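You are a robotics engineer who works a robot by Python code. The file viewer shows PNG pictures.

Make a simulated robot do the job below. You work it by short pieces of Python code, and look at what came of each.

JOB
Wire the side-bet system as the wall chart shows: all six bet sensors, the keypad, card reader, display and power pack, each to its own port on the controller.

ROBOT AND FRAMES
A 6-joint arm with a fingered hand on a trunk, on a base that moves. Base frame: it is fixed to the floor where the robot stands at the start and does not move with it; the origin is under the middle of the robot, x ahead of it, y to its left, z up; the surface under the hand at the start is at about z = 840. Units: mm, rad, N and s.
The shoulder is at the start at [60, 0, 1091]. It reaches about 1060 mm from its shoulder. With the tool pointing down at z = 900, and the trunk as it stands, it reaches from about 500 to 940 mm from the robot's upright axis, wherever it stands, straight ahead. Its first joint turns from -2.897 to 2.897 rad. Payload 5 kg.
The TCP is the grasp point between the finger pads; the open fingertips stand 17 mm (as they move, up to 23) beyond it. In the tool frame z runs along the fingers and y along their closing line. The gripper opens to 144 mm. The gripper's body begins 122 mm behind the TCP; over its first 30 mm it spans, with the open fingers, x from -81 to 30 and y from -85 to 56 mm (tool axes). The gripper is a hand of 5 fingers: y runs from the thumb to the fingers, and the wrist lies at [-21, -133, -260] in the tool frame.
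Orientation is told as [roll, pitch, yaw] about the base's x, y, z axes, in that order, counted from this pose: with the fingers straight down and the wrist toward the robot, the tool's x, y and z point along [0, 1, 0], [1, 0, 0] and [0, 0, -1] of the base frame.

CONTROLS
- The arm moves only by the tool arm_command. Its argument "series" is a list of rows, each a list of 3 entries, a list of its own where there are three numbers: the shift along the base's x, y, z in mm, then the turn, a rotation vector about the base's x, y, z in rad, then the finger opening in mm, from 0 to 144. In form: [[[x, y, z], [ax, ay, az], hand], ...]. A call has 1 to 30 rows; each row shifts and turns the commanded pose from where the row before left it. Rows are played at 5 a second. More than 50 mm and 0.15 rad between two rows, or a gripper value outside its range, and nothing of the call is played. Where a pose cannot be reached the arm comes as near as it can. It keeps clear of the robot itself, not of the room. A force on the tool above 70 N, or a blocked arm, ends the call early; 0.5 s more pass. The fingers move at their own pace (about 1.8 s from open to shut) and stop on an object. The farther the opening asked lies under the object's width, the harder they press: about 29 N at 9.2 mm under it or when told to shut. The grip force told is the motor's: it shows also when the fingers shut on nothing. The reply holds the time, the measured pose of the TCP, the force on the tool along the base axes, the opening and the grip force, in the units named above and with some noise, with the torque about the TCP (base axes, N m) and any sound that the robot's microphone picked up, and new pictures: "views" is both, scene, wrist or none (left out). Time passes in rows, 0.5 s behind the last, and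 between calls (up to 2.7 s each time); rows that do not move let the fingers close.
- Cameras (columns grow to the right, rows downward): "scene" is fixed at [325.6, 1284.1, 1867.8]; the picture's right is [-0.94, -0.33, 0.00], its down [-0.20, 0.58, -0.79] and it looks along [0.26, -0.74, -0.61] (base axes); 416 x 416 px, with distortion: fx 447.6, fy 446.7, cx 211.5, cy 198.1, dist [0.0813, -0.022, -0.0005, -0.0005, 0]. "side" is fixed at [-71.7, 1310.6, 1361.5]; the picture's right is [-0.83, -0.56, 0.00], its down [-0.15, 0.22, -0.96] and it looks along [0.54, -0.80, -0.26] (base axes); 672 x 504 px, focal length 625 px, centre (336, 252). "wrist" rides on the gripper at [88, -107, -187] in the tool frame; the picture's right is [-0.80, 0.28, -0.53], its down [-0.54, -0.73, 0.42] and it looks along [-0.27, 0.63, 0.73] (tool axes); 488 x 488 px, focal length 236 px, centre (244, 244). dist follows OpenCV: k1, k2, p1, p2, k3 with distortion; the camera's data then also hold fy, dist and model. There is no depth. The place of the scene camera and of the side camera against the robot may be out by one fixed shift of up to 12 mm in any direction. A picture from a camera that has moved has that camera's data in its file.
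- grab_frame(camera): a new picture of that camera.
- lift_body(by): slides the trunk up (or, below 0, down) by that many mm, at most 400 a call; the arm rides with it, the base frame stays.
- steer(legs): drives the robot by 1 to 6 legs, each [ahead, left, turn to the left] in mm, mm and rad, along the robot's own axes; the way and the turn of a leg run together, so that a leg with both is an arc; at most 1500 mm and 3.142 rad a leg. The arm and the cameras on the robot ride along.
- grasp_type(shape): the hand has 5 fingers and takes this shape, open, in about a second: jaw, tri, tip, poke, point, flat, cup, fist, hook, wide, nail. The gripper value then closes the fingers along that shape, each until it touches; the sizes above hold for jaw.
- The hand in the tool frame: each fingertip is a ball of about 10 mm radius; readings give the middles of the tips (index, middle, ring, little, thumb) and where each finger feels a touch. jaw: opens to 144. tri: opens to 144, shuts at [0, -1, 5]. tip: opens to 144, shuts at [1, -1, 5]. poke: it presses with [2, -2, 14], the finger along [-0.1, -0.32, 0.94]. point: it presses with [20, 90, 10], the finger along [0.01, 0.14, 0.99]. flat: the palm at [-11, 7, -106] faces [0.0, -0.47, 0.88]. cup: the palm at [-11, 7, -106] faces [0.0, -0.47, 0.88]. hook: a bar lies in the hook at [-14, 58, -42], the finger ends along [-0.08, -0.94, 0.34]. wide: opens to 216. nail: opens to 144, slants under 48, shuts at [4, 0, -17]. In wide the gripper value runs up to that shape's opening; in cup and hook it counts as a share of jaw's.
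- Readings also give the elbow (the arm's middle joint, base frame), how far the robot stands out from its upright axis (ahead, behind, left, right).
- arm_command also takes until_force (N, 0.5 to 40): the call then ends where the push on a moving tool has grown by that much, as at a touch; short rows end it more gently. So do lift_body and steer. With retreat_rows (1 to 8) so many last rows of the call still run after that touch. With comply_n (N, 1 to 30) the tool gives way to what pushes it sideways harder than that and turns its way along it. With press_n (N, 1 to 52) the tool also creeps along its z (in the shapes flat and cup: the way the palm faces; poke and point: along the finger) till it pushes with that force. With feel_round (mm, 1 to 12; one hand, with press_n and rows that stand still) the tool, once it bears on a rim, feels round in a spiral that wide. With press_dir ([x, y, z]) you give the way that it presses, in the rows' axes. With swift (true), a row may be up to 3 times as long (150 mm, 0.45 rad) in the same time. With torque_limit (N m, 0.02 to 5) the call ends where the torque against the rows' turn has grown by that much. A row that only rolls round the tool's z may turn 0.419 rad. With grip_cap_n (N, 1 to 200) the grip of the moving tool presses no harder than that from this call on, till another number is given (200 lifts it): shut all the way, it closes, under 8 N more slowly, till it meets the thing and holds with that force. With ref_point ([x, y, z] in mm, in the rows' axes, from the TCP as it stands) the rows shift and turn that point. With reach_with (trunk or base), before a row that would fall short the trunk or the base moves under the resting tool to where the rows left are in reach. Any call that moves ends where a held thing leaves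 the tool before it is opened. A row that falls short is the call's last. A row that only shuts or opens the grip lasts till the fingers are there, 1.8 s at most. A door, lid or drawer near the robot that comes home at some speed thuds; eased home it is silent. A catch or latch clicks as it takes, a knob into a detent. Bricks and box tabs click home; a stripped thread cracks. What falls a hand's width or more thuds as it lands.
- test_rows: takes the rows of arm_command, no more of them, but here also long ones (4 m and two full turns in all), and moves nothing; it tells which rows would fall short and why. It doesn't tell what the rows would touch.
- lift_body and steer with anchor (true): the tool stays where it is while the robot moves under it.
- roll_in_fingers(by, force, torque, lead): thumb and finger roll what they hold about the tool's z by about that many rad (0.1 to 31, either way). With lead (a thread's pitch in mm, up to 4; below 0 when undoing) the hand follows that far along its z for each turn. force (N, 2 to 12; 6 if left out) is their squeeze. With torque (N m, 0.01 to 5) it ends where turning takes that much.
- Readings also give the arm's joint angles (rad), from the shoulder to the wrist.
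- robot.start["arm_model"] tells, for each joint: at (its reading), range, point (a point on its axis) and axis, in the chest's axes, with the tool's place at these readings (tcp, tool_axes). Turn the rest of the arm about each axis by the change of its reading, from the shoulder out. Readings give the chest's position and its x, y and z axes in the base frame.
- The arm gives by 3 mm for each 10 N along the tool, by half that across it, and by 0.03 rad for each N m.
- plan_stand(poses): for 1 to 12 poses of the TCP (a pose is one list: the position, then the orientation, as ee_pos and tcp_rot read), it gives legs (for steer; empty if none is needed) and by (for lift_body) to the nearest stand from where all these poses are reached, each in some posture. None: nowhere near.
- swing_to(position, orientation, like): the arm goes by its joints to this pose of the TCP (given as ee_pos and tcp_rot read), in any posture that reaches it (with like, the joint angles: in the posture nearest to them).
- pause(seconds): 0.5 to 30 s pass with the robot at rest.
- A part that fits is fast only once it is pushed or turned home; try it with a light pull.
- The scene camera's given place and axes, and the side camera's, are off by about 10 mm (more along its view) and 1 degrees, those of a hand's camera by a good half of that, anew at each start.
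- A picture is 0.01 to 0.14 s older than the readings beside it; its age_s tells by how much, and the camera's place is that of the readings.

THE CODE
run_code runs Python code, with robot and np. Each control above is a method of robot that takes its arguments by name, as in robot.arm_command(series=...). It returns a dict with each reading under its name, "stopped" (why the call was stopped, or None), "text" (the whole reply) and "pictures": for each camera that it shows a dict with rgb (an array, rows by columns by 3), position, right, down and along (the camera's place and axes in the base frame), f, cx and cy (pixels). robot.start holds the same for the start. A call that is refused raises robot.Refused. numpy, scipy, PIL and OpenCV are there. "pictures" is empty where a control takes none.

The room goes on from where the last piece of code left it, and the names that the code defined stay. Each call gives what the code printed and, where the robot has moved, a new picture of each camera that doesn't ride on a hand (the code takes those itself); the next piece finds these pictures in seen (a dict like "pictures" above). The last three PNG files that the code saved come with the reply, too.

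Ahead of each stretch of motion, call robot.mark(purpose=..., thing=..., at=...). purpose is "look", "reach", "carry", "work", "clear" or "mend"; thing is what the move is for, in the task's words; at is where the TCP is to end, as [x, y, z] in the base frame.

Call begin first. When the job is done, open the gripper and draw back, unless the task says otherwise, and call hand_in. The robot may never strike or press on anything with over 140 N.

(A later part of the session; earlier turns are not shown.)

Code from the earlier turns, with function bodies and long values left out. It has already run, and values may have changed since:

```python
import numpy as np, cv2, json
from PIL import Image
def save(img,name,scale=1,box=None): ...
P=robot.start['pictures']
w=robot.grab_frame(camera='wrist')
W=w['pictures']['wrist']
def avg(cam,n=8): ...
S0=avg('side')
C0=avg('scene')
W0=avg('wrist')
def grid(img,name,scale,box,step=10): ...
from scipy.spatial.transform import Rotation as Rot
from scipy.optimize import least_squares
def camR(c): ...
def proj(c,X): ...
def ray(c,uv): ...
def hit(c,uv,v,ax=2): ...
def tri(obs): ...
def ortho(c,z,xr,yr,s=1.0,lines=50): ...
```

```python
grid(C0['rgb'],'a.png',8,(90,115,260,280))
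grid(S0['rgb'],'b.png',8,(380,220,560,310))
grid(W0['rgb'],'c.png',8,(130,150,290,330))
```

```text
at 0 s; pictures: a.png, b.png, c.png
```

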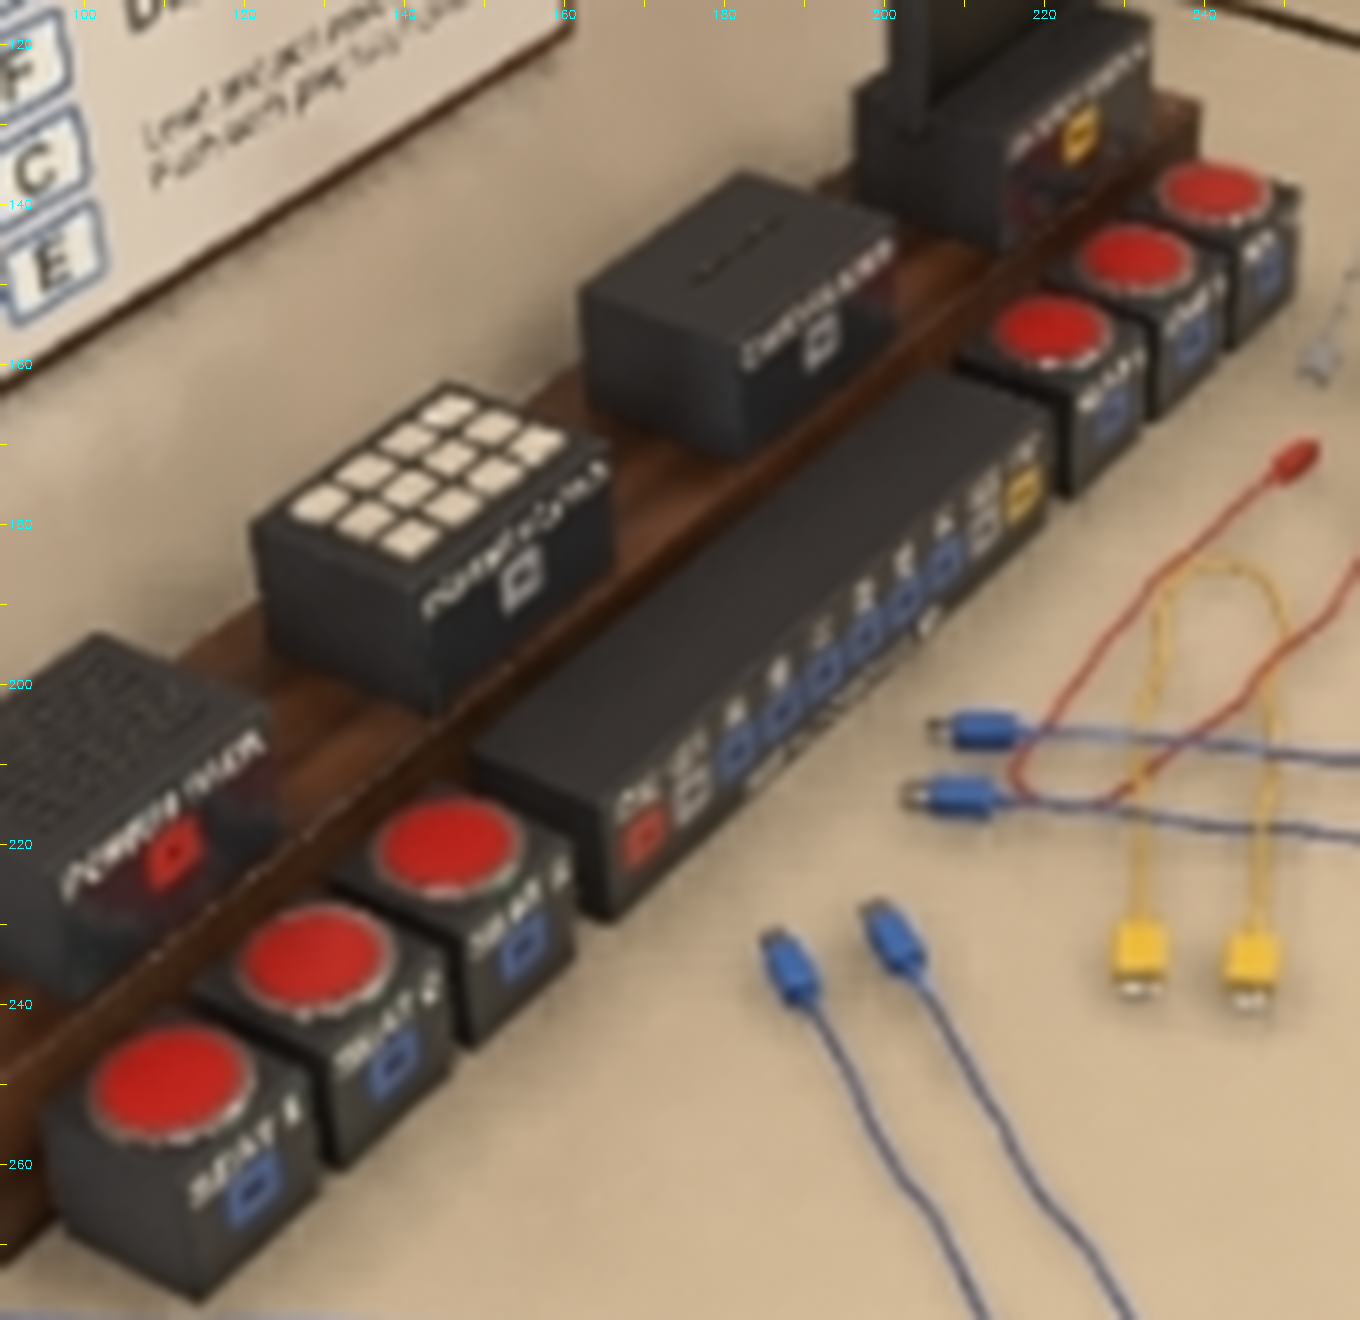

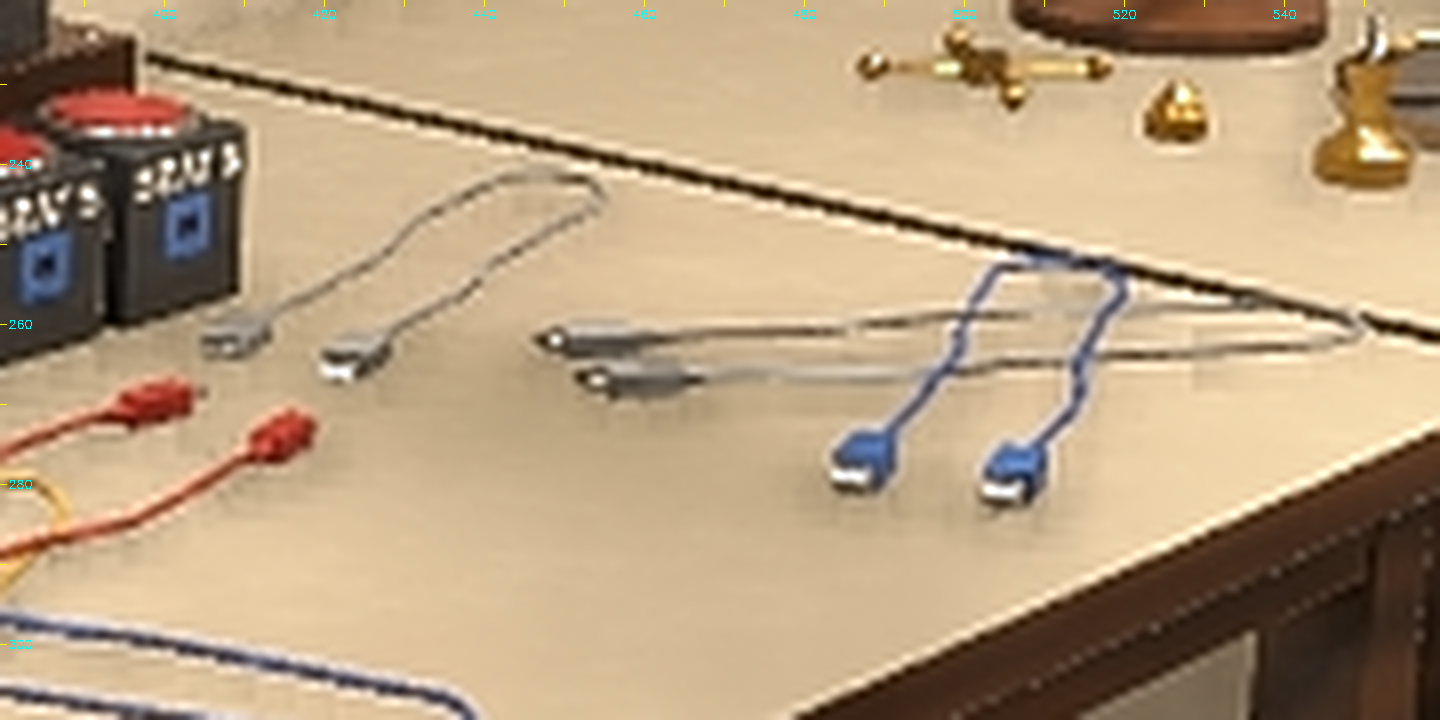

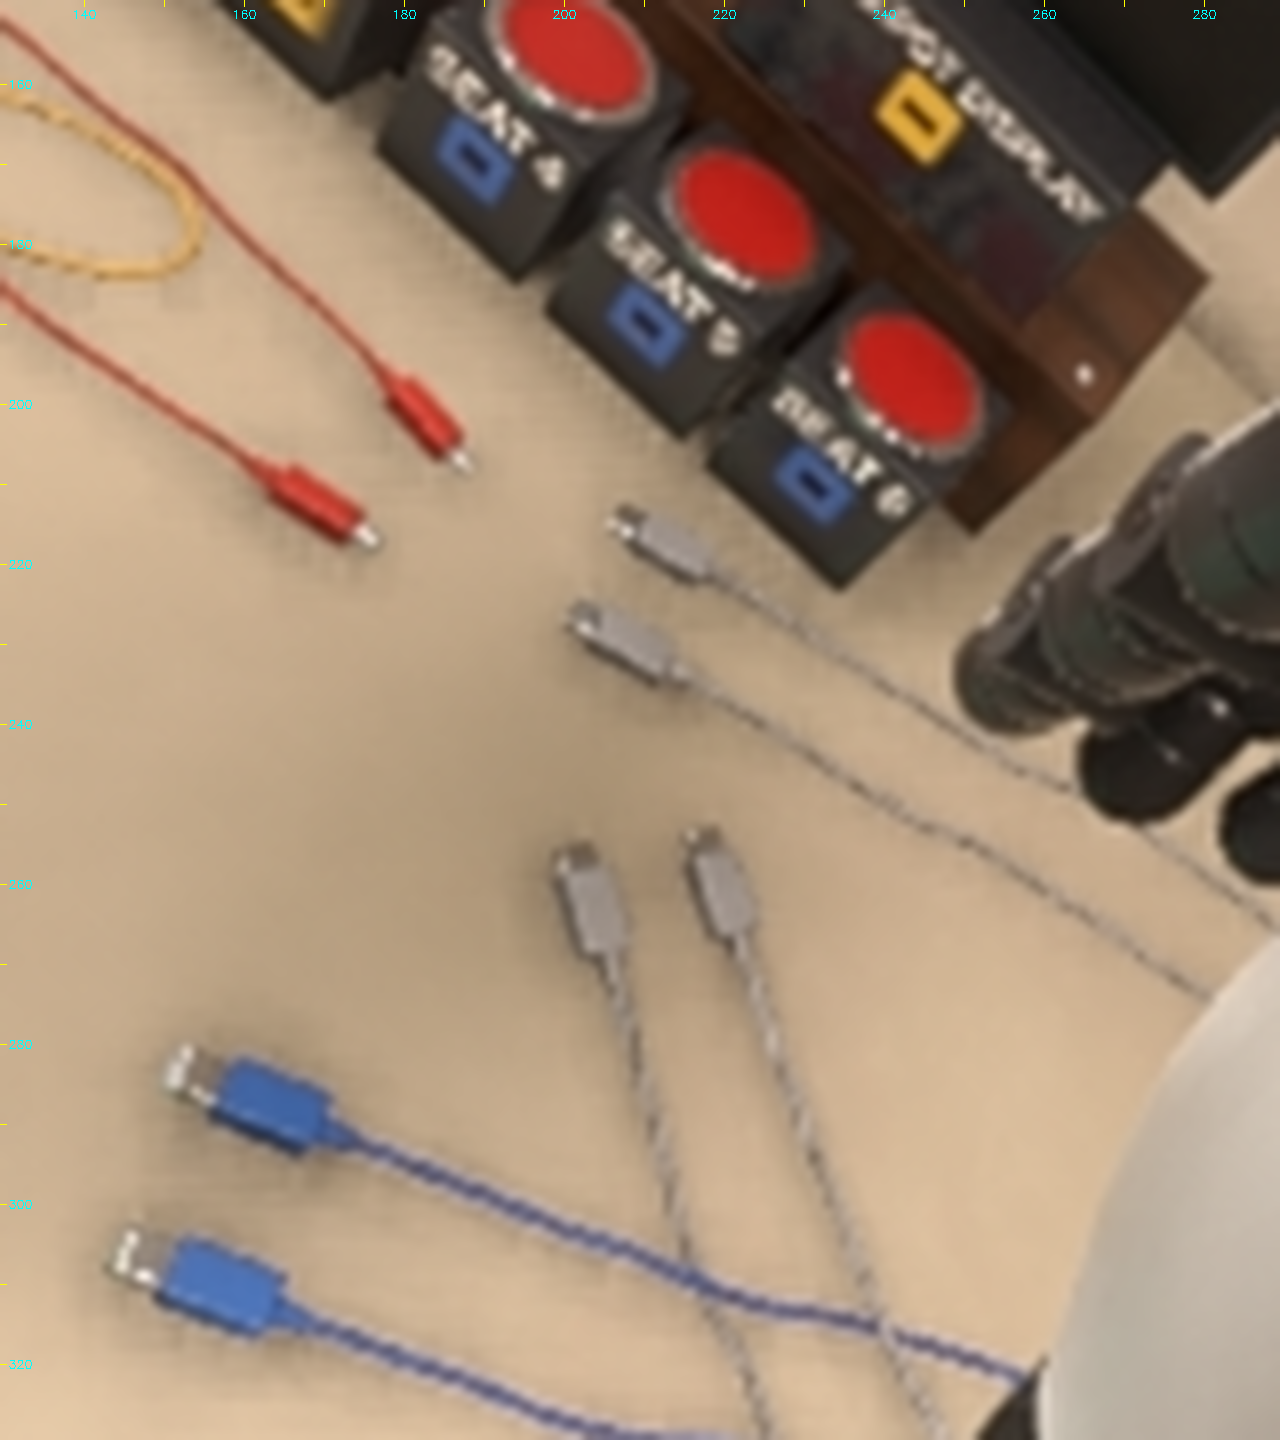

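```python
def cv(d,s,o): return {k:np.array([o[0]+v[0]/s-0.5,o[1]+v[1]/s-0.5]) for k,v in d.items()}
oS=cv(dict(S1=(237,580),S2=(400,533),S3=(550,490),DC=(691,449),U1=(746,433),A=(799,418),B=(850,403),C=(900,389),D=(949,375),E=(996,361),F=(1042,348),U2=(1087,335),TV=(1130,323),S4=(1233,293),S5=(1328,266),S6=(1417,240),PP=(252,319),KP=(633,235),CR=(962,160),DP=(1250,94),B1=(187,475),B2=(351,433),B3=(501,395),B4=(1188,216),B5=(1283,191),B6=(1372,168),L4a=(783,551),L4b=(883,544),L5a=(990,483),L5b=(1035,453),Ya=(1096,568),Yb=(1192,582),Ra=(1398,350),Rb=(1476,372)),5,(120,200))
oS.update(cv(dict(L6a=(866,457),L6b=(1017,470),G1a=(243,335),G1b=(360,352),G2a=(605,338),G2b=(645,378)),8,(380,220)))
oS.update(cv(dict(L1a=(166,174),L1b=(238,132),L2a=(718,526),L2b=(870,489),L3a=(1037,436),L3b=(1040,371)),5,(40,300)))
oC=cv(dict(S1=(253,1188),S2=(393,1063),S3=(523,947),DC=(644,838),U1=(691,795),A=(737,753),B=(781,712),C=(824,673),D=(865,635),E=(906,598),F=(946,562),U2=(984,527),TV=(1021,493),S4=(1109,412),S5=(1190,339),S6=(1266,270),PP=(174,851),KP=(521,580),CR=(820,341),DP=(1079,134),B1=(170,1080),B2=(314,957),B3=(447,845),B4=(1052,329),B5=(1135,258),B6=(1214,191),L4a=(791,968),L4b=(895,940),L5a=(963,796),L5b=(985,730),Ya=(1139,950),Yb=(1251,960),Ra=(1296,461)),8,(90,115))
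oC.update(cv(dict(L1a=(168,871),L1b=(185,834),L2a=(527,1072),L2b=(576,1036),L3a=(625,988),L3b=(606,944),L6a=(941,521),L6b=(979,523),Rb=(794,531)),3,(0,0)))
oW=cv(dict(S2=(128,65),S3=(260,193),DC=(391,317),U1=(443,367),A=(494,416),B=(545,464),C=(595,512),D=(644,559),E=(692,605),F=(740,651),U2=(787,696),TV=(834,741),S4=(947,849),S5=(1053,951),S6=(1158,1052),KP=(583,182),CR=(910,508),DP=(1224,823),B3=(319,109),B4=(1007,778),B5=(1115,883),B6=(1217,984),L4a=(212,369),L4b=(222,436),L5a=(437,570),L5b=(536,630),Ya=(110,555),Ra=(915,1011),Rb=(850,1066)),5,(0,0))
oW.update(cv(dict(L6a=(272,1105),L6b=(222,1286),G1a=(672,548),G1b=(632,645),G2a=(725,895),G2b=(595,915)),8,(130,150)))
def adj(c,p):
    c=dict(c); R=camR(c)@Rot.from_rotvec(p[3:6]).as_matrix().T
    c['position']=c['position']+p[:3]; c['right'],c['down'],c['along']=R; return c
names=list(oS.keys())
X0=np.array([tri([(c,o[n]) for c,o in((S0,oS),(C0,oC),(W0,oW)) if n in o])[0] for n in names])
low=['S1','S2','S3','DC','U1','A','B','C','D','E','F','U2','TV','S4','S5','S6']; up=['PP','KP','CR','DP']
def res(p):
    r=[];X=dict(zip(names,p[18:].reshape(-1,3)))
    for i,(c,o,sp,sr) in enumerate(((S0,oS,10,.017),(C0,oC,10,.017),(W0,oW,4,.007))):
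        cc=adj(c,p[6*i:6*i+6]); ks=list(o)
        r+=list(((proj(cc,np.array([X[k] for k in ks]))-np.array([o[k] for k in ks]))/0.3).ravel())
        r+=list(p[6*i:6*i+3]/sp)+list(p[6*i+3:6*i+6]/sr)
    for g in (low,up,['B1','B2','B3','B4','B5','B6'],[n for n in names if n[0]=='L']):
        z=np.array([X[k][2] for k in g]); r+=list((z-z.mean())/0.3)
    r.append((X['L4a'][2]-847)/3)
    return np.array(r)
s=least_squares(res,np.r_[np.zeros(18),X0.ravel()],loss='soft_l1')
print(np.round(s.x[:18].reshape(3,6),3), np.sqrt(np.mean(s.fun**2)))
XX=dict(zip(names,s.x[18:].reshape(-1,3)))
for n in names: print(n,np.round(XX[n],1))
Sa=adj(S0,s.x[:6]);Ca=adj(C0,s.x[6:12]);Wa=adj(W0,s.x[12:18])
L=np.array([XX[k] for k in low]); d=np.linalg.svd(L-L.mean(0))[2][0]; d*=np.sign(d[1]); print(d, np.arctan2(-d[0],d[1]))
nrm=np.array([d[1],-d[0],0])
for k in low+up: print(k,np.round([(XX[k]-L.mean(0))@nrm,(XX[k]-L.mean(0))@d,XX[k][2]],1))
```

```text
[[-1.6450e+00  1.4988e+01  4.9620e+00  7.0000e-03  2.0000e-03 -9.0000e-03]
 [ 3.1520e+00 -8.9040e+00 -1.0567e+01 -2.0000e-03 -4.0000e-03  2.2000e-02]
 [-2.2200e-01 -2.6800e-01  4.4300e-01  8.0000e-03 -5.0000e-03  2.0000e-03]] 0.38755809049384865
S1 [921.4 481.9 874. ]
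S2 [904.4 402.9 873.9]
S3 [887.2 324.2 873.9]
DC [870.2 244.3 873.9]
U1 [863.1 211.6 874. ]
A [856. 179. 874.]
B [849.3 146.4 874. ]
C [842.3 113.8 874. ]
D [835.3  81.3 874. ]
E [828.2  49.  874. ]
F [821.2  16.4 874. ]
U2 [814.1 -16.  874. ]
TV [807.4 -48.5 874. ]
S4 [ 790.3 -128.9  874. ]
S5 [ 773.1 -206.9  874. ]
S6 [ 756.3 -286.1  873.9]
PP [988.  404.9 959.8]
KP [942.4 199.2 959.7]
CR [896.1 -17.  959.8]
DP [ 847.9 -244.   959.7]
B1 [955.9 475.  912.5]
B2 [938.7 395.9 912.5]
B3 [920.7 318.4 912.4]
B4 [ 823.3 -134.6  912.5]
B5 [ 806.8 -213.5  912.4]
B6 [ 789.6 -291.   912.4]
L4a [791.3 272.8 847. ]
L4b [757.5 241.1 847. ]
L5a [765.7 143.2 847. ]
L5b [771.9  95.4 847. ]
Ya [659.9 210.4 847. ]
Yb [614.6 199.7 846.3]
Ra [ 703.3 -164.2  845.4]
Rb [ 649.4 -154.5  844.4]
L6a [ 471.9 -236.3  846.9]
L6b [ 424.6 -248.7  847. ]
G1a [ 717.7 -257.5  844.5]
G1b [ 672.2 -261.6  844.1]
G2a [ 605.9 -327.   844.3]
G2b [ 575.3 -292.   842.9]
L1a [1060.   617.8  846.9]
L1b [1074.   572.8  846.9]
L2a [646.6 696.6 847. ]
L2b [621.9 651.2 847. ]
L3a [599.9 591.7 847. ]
L3b [632.7 553.3 846.9]
[ 2.10095580e-01  9.77680849e-01 -6.56834565e-05] -0.21167272130089676
S1 [1.000e-01 3.929e+02 8.740e+02]
S2 [1.000e-01 3.122e+02 8.739e+02]
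S3 [-2.000e-01  2.316e+02  8.739e+02]
DC [ -0.  149.9 873.9]
U1 [-1.000e-01  1.164e+02  8.740e+02]
A [-2.00e-01  8.31e+01  8.74e+02]
B [1.00e-01 4.98e+01 8.74e+02]
C [1.00e-01 1.64e+01 8.74e+02]
D [ 1.00e-01 -1.69e+01  8.74e+02]
E [ -0.  -49.9 874. ]
F [-1.00e-01 -8.32e+01  8.74e+02]
U2 [-2.000e-01 -1.164e+02  8.740e+02]
TV [ 1.000e-01 -1.496e+02  8.740e+02]
S4 [ 2.000e-01 -2.318e+02  8.740e+02]
S5 [-2.000e-01 -3.116e+02  8.740e+02]
S6 [ 1.000e-01 -3.926e+02  8.739e+02]
PP [ 81.3 331.7 959.8]
KP [ 80.  120.9 959.7]
CR [  80.2 -100.2  959.8]
DP [  80.7 -332.2  959.7]
at 0 s; pictures: none, as the robot has not moved
```

```python
YAW=-0.2117; ORG=L.mean(0).copy(); ORG[2]=0
def tile(c,ctr,z,yaw,half=(35,25),s=6):
    a=np.arange(-half[0],half[0],1/s); b=np.arange(half[1],-half[1],-1/s)
    A,B=np.meshgrid(a,b); e=np.array([np.cos(yaw),np.sin(yaw),0]); f=np.array([-e[1],e[0],0])
    Pn=np.array([ctr[0],ctr[1],z])+A[...,None]*e+B[...,None]*f
    uv=proj(c,Pn).astype(np.float32); im=cv2.remap(c['rgb'],uv[...,0],uv[...,1],cv2.INTER_CUBIC).copy()
    for t in range(-30,31,10):
        X=int((t+half[0])*s); cv2.line(im,(X,0),(X,8 if t else 16),(0,0,0),1)
        Y=int((half[1]-t)*s); cv2.line(im,(0,Y),(8 if t else 16,Y),(0,0,0),1)
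    return im
rows=[]
rows.append(np.hstack([tile(Wa,XX['L6a'],853,np.radians(97)),tile(Wa,XX['L6b'],853,np.radians(97)),tile(Wa,XX['Ya'],850,np.radians(105))]))
rows.append(np.hstack([tile(Wa,XX['G1b'],848,np.radians(93)),tile(Wa,XX['G2b'],848,np.radians(45)),tile(Wa,XX['Rb'],850,np.radians(-90))]))
rows.append(np.hstack([tile(Sa,XX['L2a'],854,np.radians(155)),tile(Sa,XX['L3a'],854,np.radians(-148)),tile(Ca,XX['L3a'],854,np.radians(-148))]))
Image.fromarray(np.vstack(rows)).save('a.png')
grid(S0['rgb'],'b.png',14,(165,360,270,425),5)
def face(c,u,vr,zr,s=4):
    v=np.arange(vr[1],vr[0],-1/s); z=np.arange(zr[1],zr[0],-1/s); V,Z=np.meshgrid(v,z)
    n=np.array([np.cos(YAW),np.sin(YAW),0]); d=np.array([-n[1],n[0],0])
    Pn=ORG+u*n+V[...,None]*d+Z[...,None]*np.array([0,0,1.])
    uv=proj(c,Pn).astype(np.float32); return cv2.remap(c['rgb'],uv[...,0],uv[...,1],cv2.INTER_CUBIC).copy()
Image.fromarray(np.vstack([face(Sa,0,(100,440),(830,920)),face(Wa,0,(-440,-100),(830,920))])).save('c.png')
```

```text
at 0 s; pictures: a.png, b.png, c.png
```

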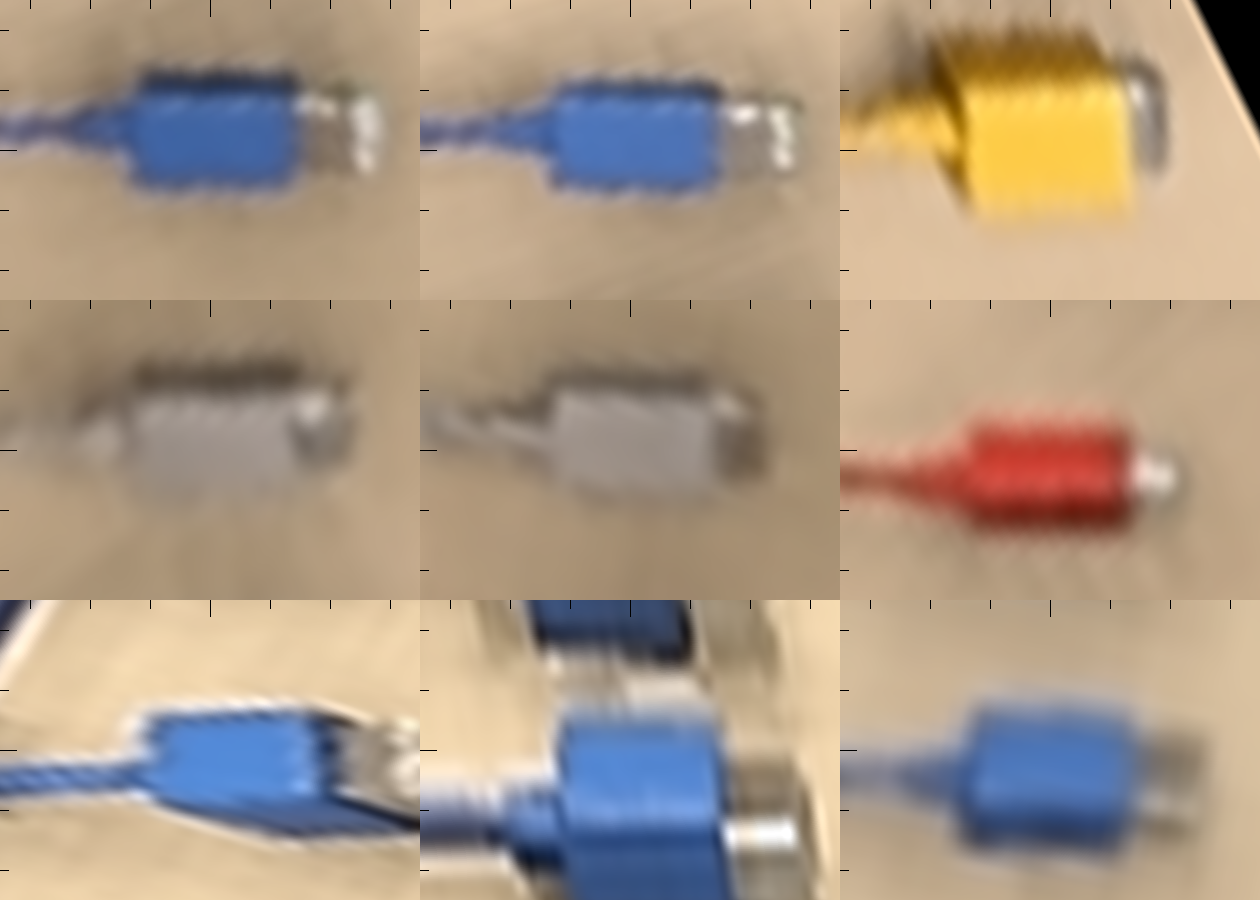

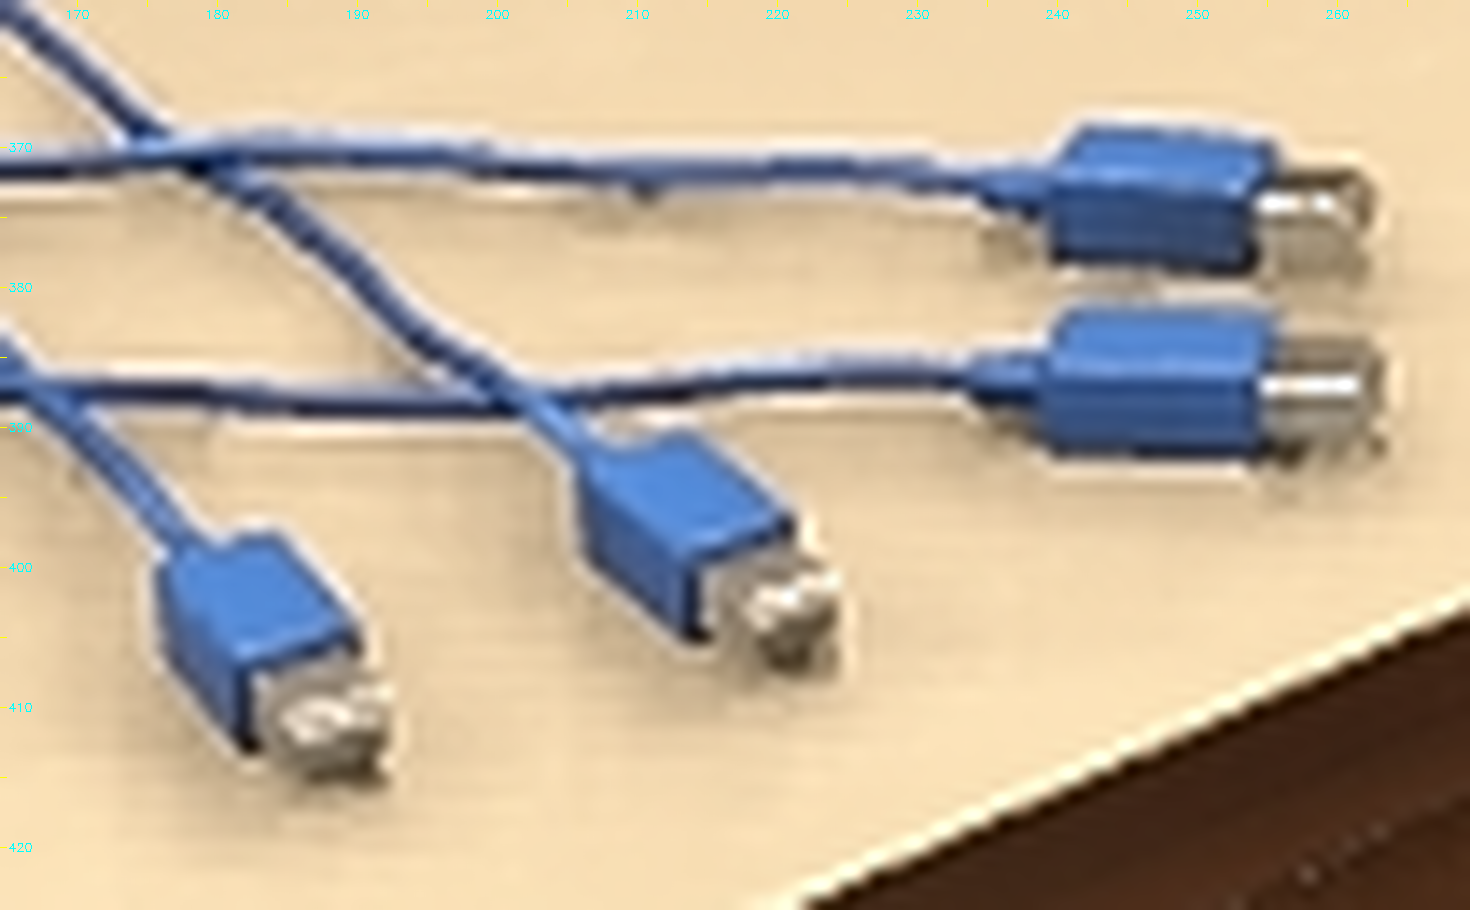

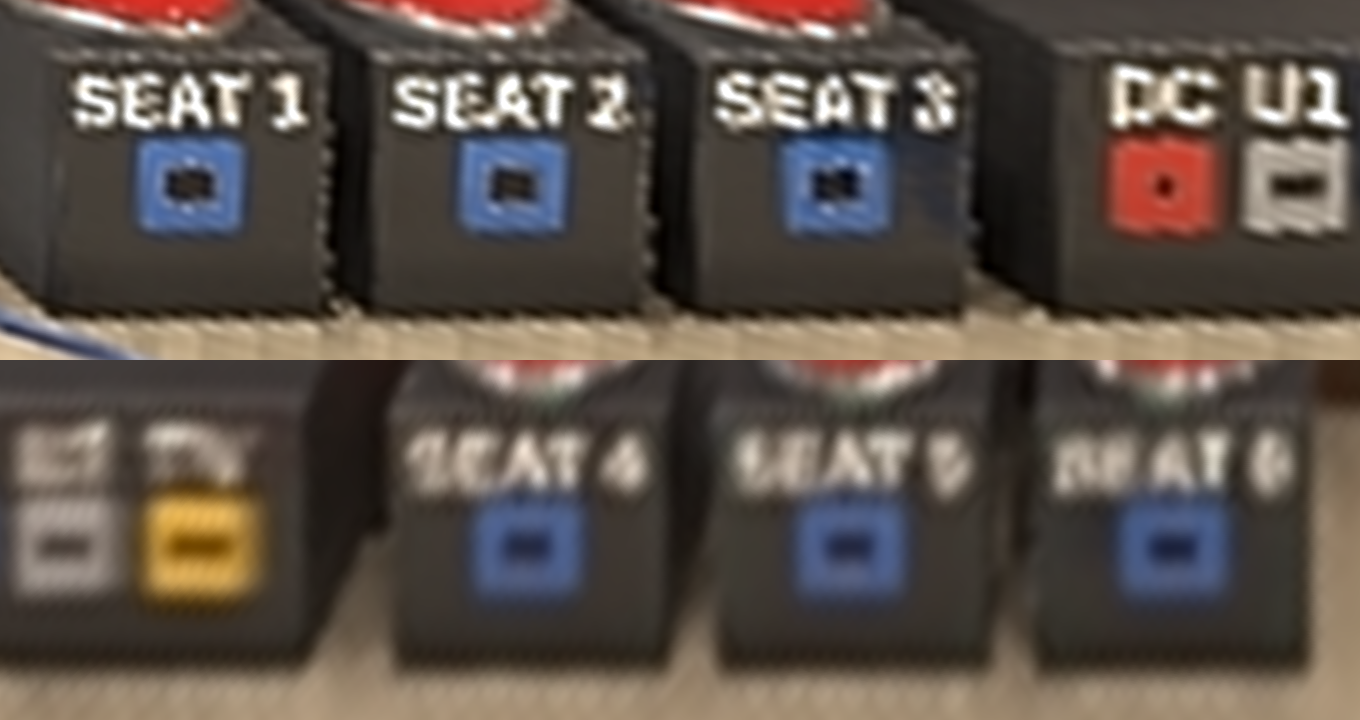

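```python
AM=robot.start['arm_model']; Q0=np.array(AM['at']); PT=np.array(AM['point']); AX=np.array(AM['axis']); RG=np.array(AM['range'])
T0p=np.array(AM['tcp']); T0R=np.array(AM['tool_axes']).T
u_,s_,vt_=np.linalg.svd(T0R); T0R=u_@vt_
JI=[0,1,3,4,5,6]
def fk(q,pts=False):
    R=np.eye(3);p=np.zeros(3);out={}
    for j in JI:
        out[j]=R@PT[j]+p
        a=AX[j]/np.linalg.norm(AX[j]); Rj=Rot.from_rotvec(a*(q[j]-Q0[j])).as_matrix()
        p=R@(PT[j]-Rj@PT[j])+p; R=R@Rj
    if pts: return R@T0p+p,R@T0R,out
    return R@T0p+p,R@T0R
def Rz(a): return Rot.from_rotvec([0,0,a]).as_matrix()
def Ry(a): return Rot.from_rotvec([0,a,0]).as_matrix()
def Rx(a): return Rot.from_rotvec([a,0,0]).as_matrix()
RT0=np.array([[0,1,0],[1,0,0],[0,0,-1.]]).T
def rpy2R(r): return Rot.from_euler('xyz',r).as_matrix()@RT0
def R2rpy(R): return Rot.from_matrix(R@RT0.T).as_euler('xyz')
def toolR(psi,th=0,roll=0):  # plug nose (tool x) toward yaw psi, hand leaned back by th
    return Rz(psi)@Rx(roll)@Ry(-th)@np.array([[1,0,0],[0,-1,0],[0,0,-1.]]).T
def ik(p,R,q,stand):
    sx,sy,h,cz=stand; C=Rz(h); pl=C.T@(np.array(p)-[sx,sy,cz]); Rl=C.T@R
    q=np.array(q,float)
    for it in range(60):
        pp,RR=fk(q); e=np.r_[pl-pp,Rot.from_matrix(Rl@RR.T).as_rotvec()*200]
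        if np.linalg.norm(e)<0.05: break
        J=np.zeros((6,6)); Rc=np.eye(3);pc=np.zeros(3)
        for k,j in enumerate(JI):
            a=AX[j]/np.linalg.norm(AX[j]); aw=Rc@a; pw=Rc@PT[j]+pc
            J[:3,k]=np.cross(aw,pp-pw);J[3:,k]=aw*200
            Rj=Rot.from_rotvec(a*(q[j]-Q0[j])).as_matrix(); pc=Rc@(PT[j]-Rj@PT[j])+pc; Rc=Rc@Rj
        dq=J.T@np.linalg.solve(J@J.T+4*np.eye(6),e); m=np.abs(dq).max()
        q[JI]+=dq*min(1,0.3/m)
    return q,np.linalg.norm(e)
NN=np.array([np.cos(YAW),np.sin(YAW),0]); DD=np.array([-NN[1],NN[0],0]); ZZ=np.array([0,0,1.])
def B2W(u,v,z): return ORG+u*NN+v*DD+z*ZZ
def W2B(X): X=np.asarray(X)-ORG; return np.array([X@NN,X@DD,X[2]])
print('robot',W2B([-6.4,-.5,0]))
print('table edge',W2B(hit(Sa,(121.5,469.5),840.5)),W2B(hit(Sa,(576,266),840.5)),'back',W2B(hit(Ca,(229,111),840.5)))
print('carriage',tri([(Sa,np.array([558,330.])),(Ca,np.array([385,255.]))]),tri([(Sa,np.array([592,289.])),(Ca,np.array([393,197.]))]))
print('screen',W2B(tri([(Sa,np.array([382,169.5])),(Wa,np.array([307,149.]))])[0]),W2B(tri([(Sa,np.array([336,175.])),(Wa,np.array([254,93.]))])[0]))
print('chart',W2B(tri([(Sa,np.array([288.5,197.])),(Ca,np.array([161.5,118.]))])[0]))
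np.set_printoptions(precision=2,suppress=True,linewidth=170)
for th in (0,0.45):
  st=B2W(-690,0,0); st=(st[0],st[1],YAW,1091)
  q=Q0.copy()
  for psi in list(np.arange(90,-271,-30)):
    q,e=ik(B2W(-150,0,860),toolR(YAW+np.radians(psi),th),q,st); print(th,psi,q,round(e,1))
```

```text
robot [-805.62028577 -273.6647447     0.        ]
table edge [-400.13255389  694.89605118  840.5       ] [-401.46078552 -685.38834088  840.5       ] back [ 276.11198918 -698.24048479  840.5       ]
carriage (array([184.10220087, 201.25562436, 908.89954056]), [array([-3. ,  1.5]), array([ 1.9, -0.9])]) (array([182.26570244, -97.76097089, 906.23041396]), [array([-0.1,  0. ]), array([ 0.1, -0. ])])
screen [ 121.10133761 -428.20753717 1093.20620628] [ 127.57008081 -238.84420253 1093.44363346]
chart [ 298.8360366  -204.15408524 1012.56663835]
0 90 [ 0.06  0.13  0.    2.42  2.45  0.07 -2.53] 0.0
0 60 [-0.14  0.15  0.    2.39  4.77  0.44 -4.45] 0.0
0 30 [-0.26  0.26  0.    2.23  5.04  0.88 -4.4 ] 0.0
0 0 [-0.28  0.41  0.    2.01  5.21  1.25 -4.31] 0.0
0 -30 [-0.23  0.55  0.    1.78  5.35  1.58 -4.19] 0.0
0 -60 [-0.14  0.66  0.    1.59  5.49  1.82 -4.01] 0.0
0 -90 [-0.03  0.71  0.    1.5   5.68  1.92 -3.74] 0.0
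0 -120 [ 0.08  0.7   0.    1.52  5.96  1.84 -3.37] 0.0
0 -150 [ 0.18  0.62  0.    1.66  6.29  1.61 -2.99] 0.0
0 -180 [ 0.26  0.49  0.    1.87  6.64  1.29 -2.63] 0.0
0 -210 [ 0.28  0.35  0.    2.1   7.01  0.92 -2.32] 0.0
0 -240 [ 0.22  0.21  0.    2.3   7.46  0.51 -2.04] 0.0
0 -270 [ 0.06  0.13  0.    2.42  8.73  0.07 -2.53] 0.0
0.45 90 [ 0.36  0.27  0.    2.35  1.44  0.66 -1.84] 0.0
0.45 60 [ 0.16  0.14  0.    2.55  2.69  0.38 -2.34] 0.0
0.45 30 [-0.16  0.14  0.    2.55  4.21  0.57 -3.24] 0.0
0.45 0 [-0.37  0.28  0.    2.34  4.82  0.96 -3.46] 0.0
0.45 -30 [-0.4   0.46  0.    2.04  5.12  1.35 -3.5 ] 0.0
0.45 -60 [-0.33  0.65  0.    1.72  5.28  1.71 -3.47] 0.0
0.45 -90 [-0.21  0.8   0.    1.44  5.4   2.02 -3.38] 0.0
0.45 -120 [-0.07  0.9   0.    1.26  5.57  2.17 -3.16] 0.0
0.45 -150 [ 0.07  0.9   0.    1.27  5.88  2.09 -2.8 ] 0.0
0.45 -180 [ 0.21  0.8   0.    1.44  6.26  1.8  -2.41] 0.0
0.45 -210 [ 0.33  0.64  0.    1.72  6.65  1.43 -2.09] 0.0
0.45 -240 [ 0.4   0.46  0.    2.04  7.09  1.04 -1.88] 0.0
0.45 -270 [ 0.36  0.27  0.    2.35  7.72  0.66 -1.84] 0.0
at 0 s; pictures: none, as the robot has not moved
```

```python
LAST=robot.start
def brief(r):
    print('t',r.get('time'),'stop',r['stopped'],'pos',np.round(W2B(r['ee_pos']),1),'F',np.round(Rz(YAW).T@np.array(r['wrist_force']),1),'T',np.round(Rz(YAW).T@np.array(r['torque']),2),'w',r['gripper_width'],'g',r['grip_force'])
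    for l in r['text'].split('\n'):
        if not any(l.startswith(k) for k in ('time','ee_pos','tcp_rot','wrist_force','torque:','gripper_width','grip_force','shape','fingertips','joint angles','elbow','trunk travel','robot x','stands out','chest')): print('   >',l)
def leg_to(u,v,h=None):
    h=YAW if h is None else h
    x,y,h0=LAST['robot x, y, heading']; t=B2W(u,v,0); dth=h-h0
    d=Rz(h0+dth/2).T@(t-[x,y,0]); k=1 if abs(dth)<1e-6 else (dth/2)/np.sin(dth/2)
    return [float(d[0]*k),float(d[1]*k),float(dth)]
robot.mark(purpose='reach',thing='blue lead for seat 3',at=[786,280,847])
LAST=robot.steer(legs=[leg_to(-685,90)]); print(LAST['text'])
LAST=robot.grasp_type(shape='tip'); print(LAST['text'])
W1=avg('wrist'); W1['r']=LAST
save(W1['rgb'],'a.png',2)
S1=avg('side',3); save(S1['rgb'],'b.png',2)
```

```text
time: 2.5
ee_pos: [508.3, -24.2, 1154.9]
tcp_rot: [0.0, -0.001, -0.212]
wrist_force: [-0.1, -0.1, -0.7]
torque: [0.0, -0.01, -0.01]
gripper_width: 143.6
grip_force: 0.0
shape: jaw
fingertips: [[9.5, 80.9, 5.0], [-16.0, 82.0, 5.8], [-39.3, 82.8, 0.5], [-61.7, 79.7, -26.1], [-0.5, -83.4, 2.7]]
joint angles: [1.018, -0.274, 0.0, 2.004, 0.237, 1.316, -1.578]
elbow: [238.3, 369.9, 1441.0]
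trunk travel left (down, up): [-500.0, 90.0]
robot x, y, heading: [195.0, 327.7, -0.214]
stands out: [487.0, 319.0, 319.0, 369.0]
chest position: [197.1, 328.7, 1091.2]
chest axes: [[0.9773, -0.2118, 0.0], [0.2118, 0.9773, 0.0004], [-0.0001, -0.0004, 1.0]]
time: 3.4
ee_pos: [508.5, -23.8, 1155.2]
tcp_rot: [-0.001, -0.001, -0.214]
wrist_force: [-1.5, -0.1, 0.1]
torque: [0.0, 0.01, 0.0]
gripper_width: 135.8
grip_force: 0.1
shape: tip
fingertips: [[-0.4, 80.8, 3.9], [-13.4, -5.9, -65.2], [-35.9, -8.1, -72.4], [-52.0, -12.7, -80.6], [-0.5, -83.4, 2.7]]
joint angles: [1.018, -0.274, 0.0, 2.004, 0.237, 1.316, -1.576]
elbow: [238.3, 369.9, 1441.0]
trunk travel left (down, up): [-500.0, 90.0]
robot x, y, heading: [195.0, 327.8, -0.214]
stands out: [472.0, 319.0, 319.0, 368.0]
chest position: [197.3, 329.0, 1091.2]
chest axes: [[0.9774, -0.2115, -0.0001], [0.2115, 0.9774, 0.0002], [0.0, -0.0002, 1.0]]
at 5 s; pictures: scene, side, a.png, b.png
```

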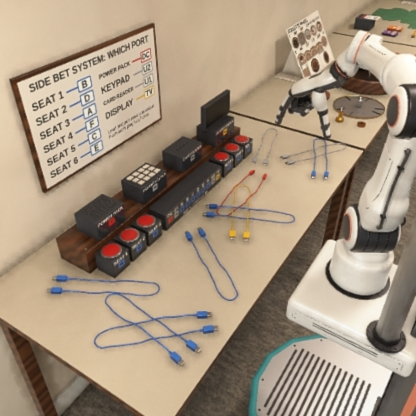

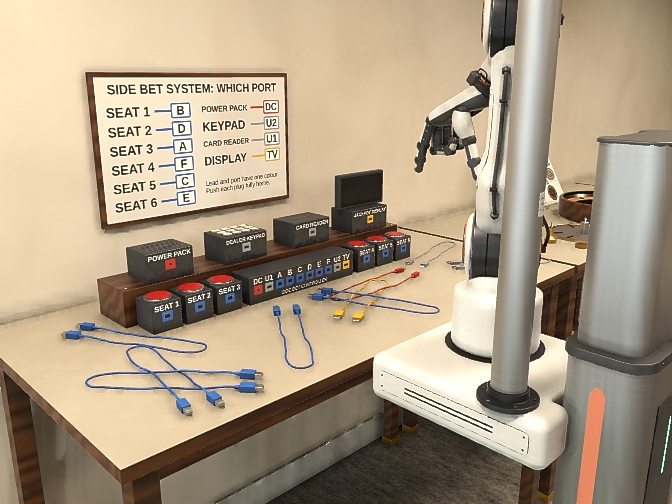

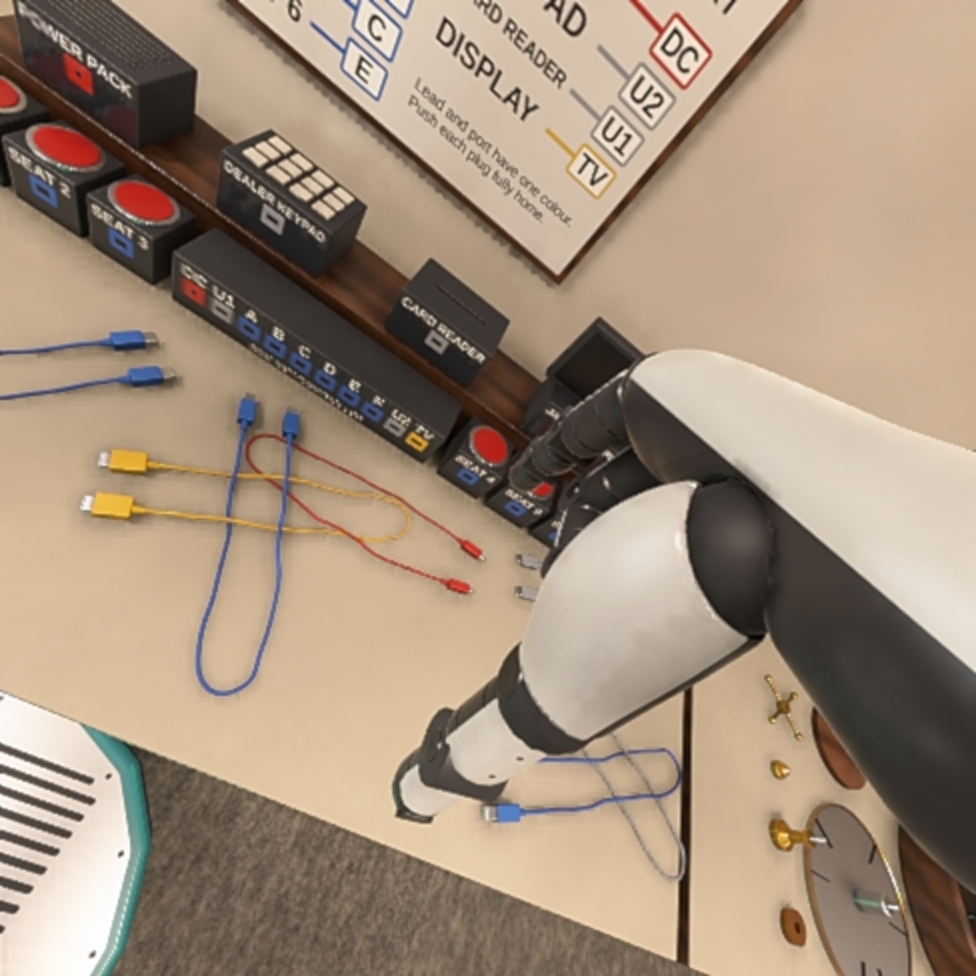

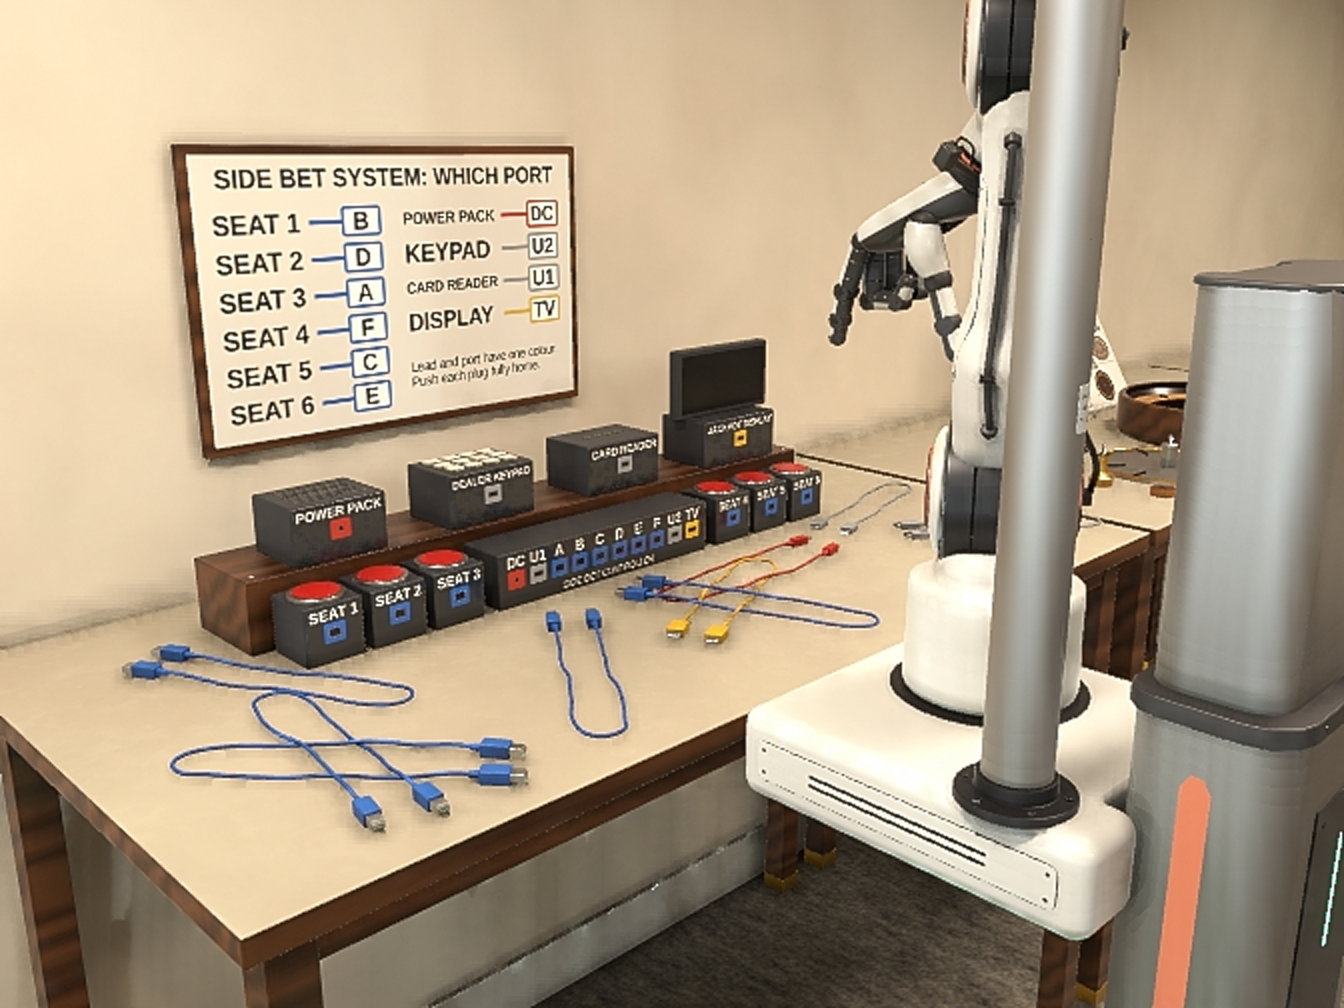

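```python
from scipy.special import erf
def avg(cam,n=10):
    ps=[robot.grab_frame(camera=cam)['pictures'][cam] for i in range(n)]
    p=dict(ps[-1]); p['rgb']=np.clip(np.mean([q['rgb'].astype(np.float32) for q in ps],0)+.5,0,255).astype(np.uint8)
    for k in('position','right','down','along'): p[k]=np.mean([q[k] for q in ps],0)
    U,_,Vt=np.linalg.svd(camR(p)); p['right'],p['down'],p['along']=U@Vt
    p['pstd']=np.std([q['position'] for q in ps],0)
    return p
W1=avg('wrist'); W1['r']=LAST; print(W1['pstd'])
W0['r']=robot.start
def tool_of(r): return np.array(r['ee_pos'],float),rpy2R(r['tcp_rot'])
for w in (W0,W1):
    p,R=tool_of(w['r']); print(R.T@(w['position']-p),(camR(w)@R).ravel())
p,R=tool_of(robot.start); Ws=robot.start['pictures']['wrist']
CAMP=R.T@(Ws['position']-p); U,_,Vt=np.linalg.svd(camR(Ws)@R); CAMR=U@Vt
def cam_tool(w):
    R=camR(w).T@CAMR; return w['position']-R@CAMP,R
def hadj(w,h):
    p,R=cam_tool(w); c=dict(w); c['position']=p+R@(CAMP+h[:3]); M=CAMR@Rot.from_rotvec(h[3:6]).as_matrix().T@R.T
    c['right'],c['down'],c['along']=M
    if len(h)>6: c['f']=w['f']*(1+h[6])
    return c
_,R=cam_tool(W0); HE=np.r_[R.T@s.x[12:15],R.T@s.x[15:18],0]
COL={k:'b' for k in low}; COL.update(DC='r',PP='r',TV='y',DP='y',U1='g',U2='g',KP='g',CR='g')
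def chan(im,col):
    im=im.astype(np.float32); R,G,B=im[...,0],im[...,1],im[...,2]
    return {'b':B-R,'r':R-(G+B)/2,'y':(R+G)/2-B,'g':(R+G+B)/3}[col]
def find_port(c,k,X=None):
    X=XX[k] if X is None else X
    if (c['position']-X)@NN>-15: return None
    vw=(c['position']-X); 
    if -(vw@NN)/np.linalg.norm(vw)<0.17: return None
    cs=np.array([X+a*DD+b*ZZ for a in(-16.5,16.5) for b in(-16.5,14.5)]); 
    if ((cs-c['position'])@c['along']).min()<30: return None
    uv=proj(c,cs); H,Wd=c['rgb'].shape[:2]
    if uv.min()<1 or uv[:,0].max()>Wd-2 or uv[:,1].max()>H-2: return None
    x0,y0=np.floor(uv.min(0)).astype(int); x1,y1=np.ceil(uv.max(0)).astype(int)+1
    U,V=np.meshgrid(np.arange(x0,x1),np.arange(y0,y1))
    d=np.stack([(U-c['cx'])/c['f'],(V-c['cy'])/c['f'],np.ones(U.shape)],-1)@camR(c)
    t=((X-c['position'])@NN)/(d@NN); Pp=c['position']+t[...,None]*d-X; a=Pp@DD; b=Pp[...,2]
    m=(np.abs(a)<16.5)&(b>-16.5)&(b<14.5)
    if m.sum()<25: return None
    ga=np.hypot(*np.gradient(a))[m]; gb=np.hypot(*np.gradient(b))[m]; a=a[m];b=b[m]
    I=chan(c['rgb'][y0:y1,x0:x1],COL[k])[m]
    hw,hh={'b':(6.3,4.4),'r':(2.8,2.8),'y':(7.4,2.7),'g':(6.4,2.7)}[COL[k]]
    def bx(x,w,sg): return 0.5*(erf((x+w)/sg)-erf((x-w)/sg))
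    def f(p,full=False):
        sa,sb=ga*p[2],gb*p[2]
        A=np.stack([bx(a-p[0],13.2,sa)*bx(b-p[1],11.7,sb),bx(a-p[0],hw,sa)*bx(b-p[1],hh,sb),np.ones(len(a))],1)
        co=np.linalg.lstsq(A,I,rcond=None)[0]; r=A@co-I
        return (r,co) if full else r
    so=least_squares(f,[0,0,1.1],bounds=([-6,-6,.6],[6,6,2.]))
    r,co=f(so.x,True); q=np.std(r)/max(co[0],1e-3)
    return proj(c,X+so.x[0]*DD+so.x[1]*ZZ),so.x,q,co[0]
for nm,w in (('W0',W0),('W1',W1)):
    c=hadj(w,HE)
    for k in low+up:
        o=find_port(c,k)
        if o: print(nm,k,o[0],o[1],round(o[2],2),round(o[3]))
grid(W1['rgb'],'a.png',6,(20,150,260,360))
```

```text
[0. 0. 0.]
[  87.5 -107.8 -187.3] [-0.8   0.28 -0.53 -0.54 -0.73  0.42 -0.27  0.63  0.73]
[  86.25 -106.4  -187.59] [-0.8   0.29 -0.53 -0.54 -0.73  0.42 -0.26  0.63  0.73]
W0 S3 [51.62 38.02] [-0.48  0.32  1.73] 0.06 114
W0 DC [77.81 62.88] [-0.58  0.57  1.93] 0.06 132
W0 U1 [88.07 72.83] [-0.06  0.26  0.92] 0.11 92
W0 A [98.5  82.92] [-0.79  0.08  1.78] 0.06 97
W0 B [108.39  92.19] [0.29 0.26 1.79] 0.07 92
W0 C [118.41 101.91] [ 0.15 -0.07  1.72] 0.07 86
W0 D [128.35 111.47] [-0.24 -0.17  1.6 ] 0.09 77
W0 E [137.88 120.17] [0.4  0.99 1.95] 0.07 98
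W0 F [147.34 129.76] [ 0.48 -0.4   1.64] 0.06 87
W0 U2 [156.97 138.73] [-0.05  0.31  0.98] 0.12 98
W0 TV [166.3  147.71] [ 0.06 -0.01  1.85] 0.04 139
W0 S4 [188.81 169.54] [ 0.1 -1.   1.7] 0.04 106
W0 S5 [210.32 190.13] [-0.94 -0.63  1.78] 0.03 108
W0 S6 [231.23 210.05] [-0.64 -0.56  1.83] 0.03 109
W0 KP [116.13  35.74] [-0.27  0.7   1.01] 0.06 119
W0 CR [181.67 101.25] [-0.63  0.41  0.79] 0.05 116
W0 DP [244.37 164.08] [-0.45 -0.37  1.8 ] 0.04 165
W1 S2 [21.48 95.17] [-2.1  -2.32  1.68] 0.06 108
W1 S3 [ 60.27 121.31] [-2.49 -2.08  1.66] 0.05 105
W1 DC [ 96.68 145.56] [-2.88 -1.76  1.95] 0.06 118
W1 U1 [110.58 155.05] [-2.68 -2.15  0.63] 0.49 48
W1 A [124.09 164.08] [-2.74 -1.89  1.48] 0.07 74
W1 B [137.04 172.85] [-2.34 -2.47  1.28] 0.08 63
W1 C [149.81 181.45] [-2.56 -2.52  1.3 ] 0.07 65
W1 D [162.18 189.79] [-2.86 -2.58  1.26] 0.08 61
W1 E [174.09 197.74] [-3.01 -2.35  1.24] 0.09 62
W1 F [185.7  205.57] [-3.1  -2.37  1.27] 0.09 60
W1 U2 [197.44 213.13] [-4.24 -1.25  1.53] 0.24 95
W1 TV [208.05 220.47] [-3.67 -2.15  1.79] 0.03 139
W1 S4 [233.44 237.89] [-3.41 -3.59  1.73] 0.03 110
W1 S5 [257.11 253.79] [-4.47 -3.15  1.71] 0.03 110
W1 S6 [276.17 267.3 ] [ 4.95 -6.    2.  ] 7278.54 -17
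W1 PP [39.05 36.92] [-0.7  -2.69  1.97] 0.05 158
W1 KP [135.93 109.27] [-2.96 -1.49  0.74] 0.14 97
W1 CR [218.08 170.7 ] [-4.16 -1.85  0.62] 0.32 73
W1 DP [287.75 223.99] [-6.   -5.67  2.  ] 0.21 4
at 7 s; pictures: a.png
```

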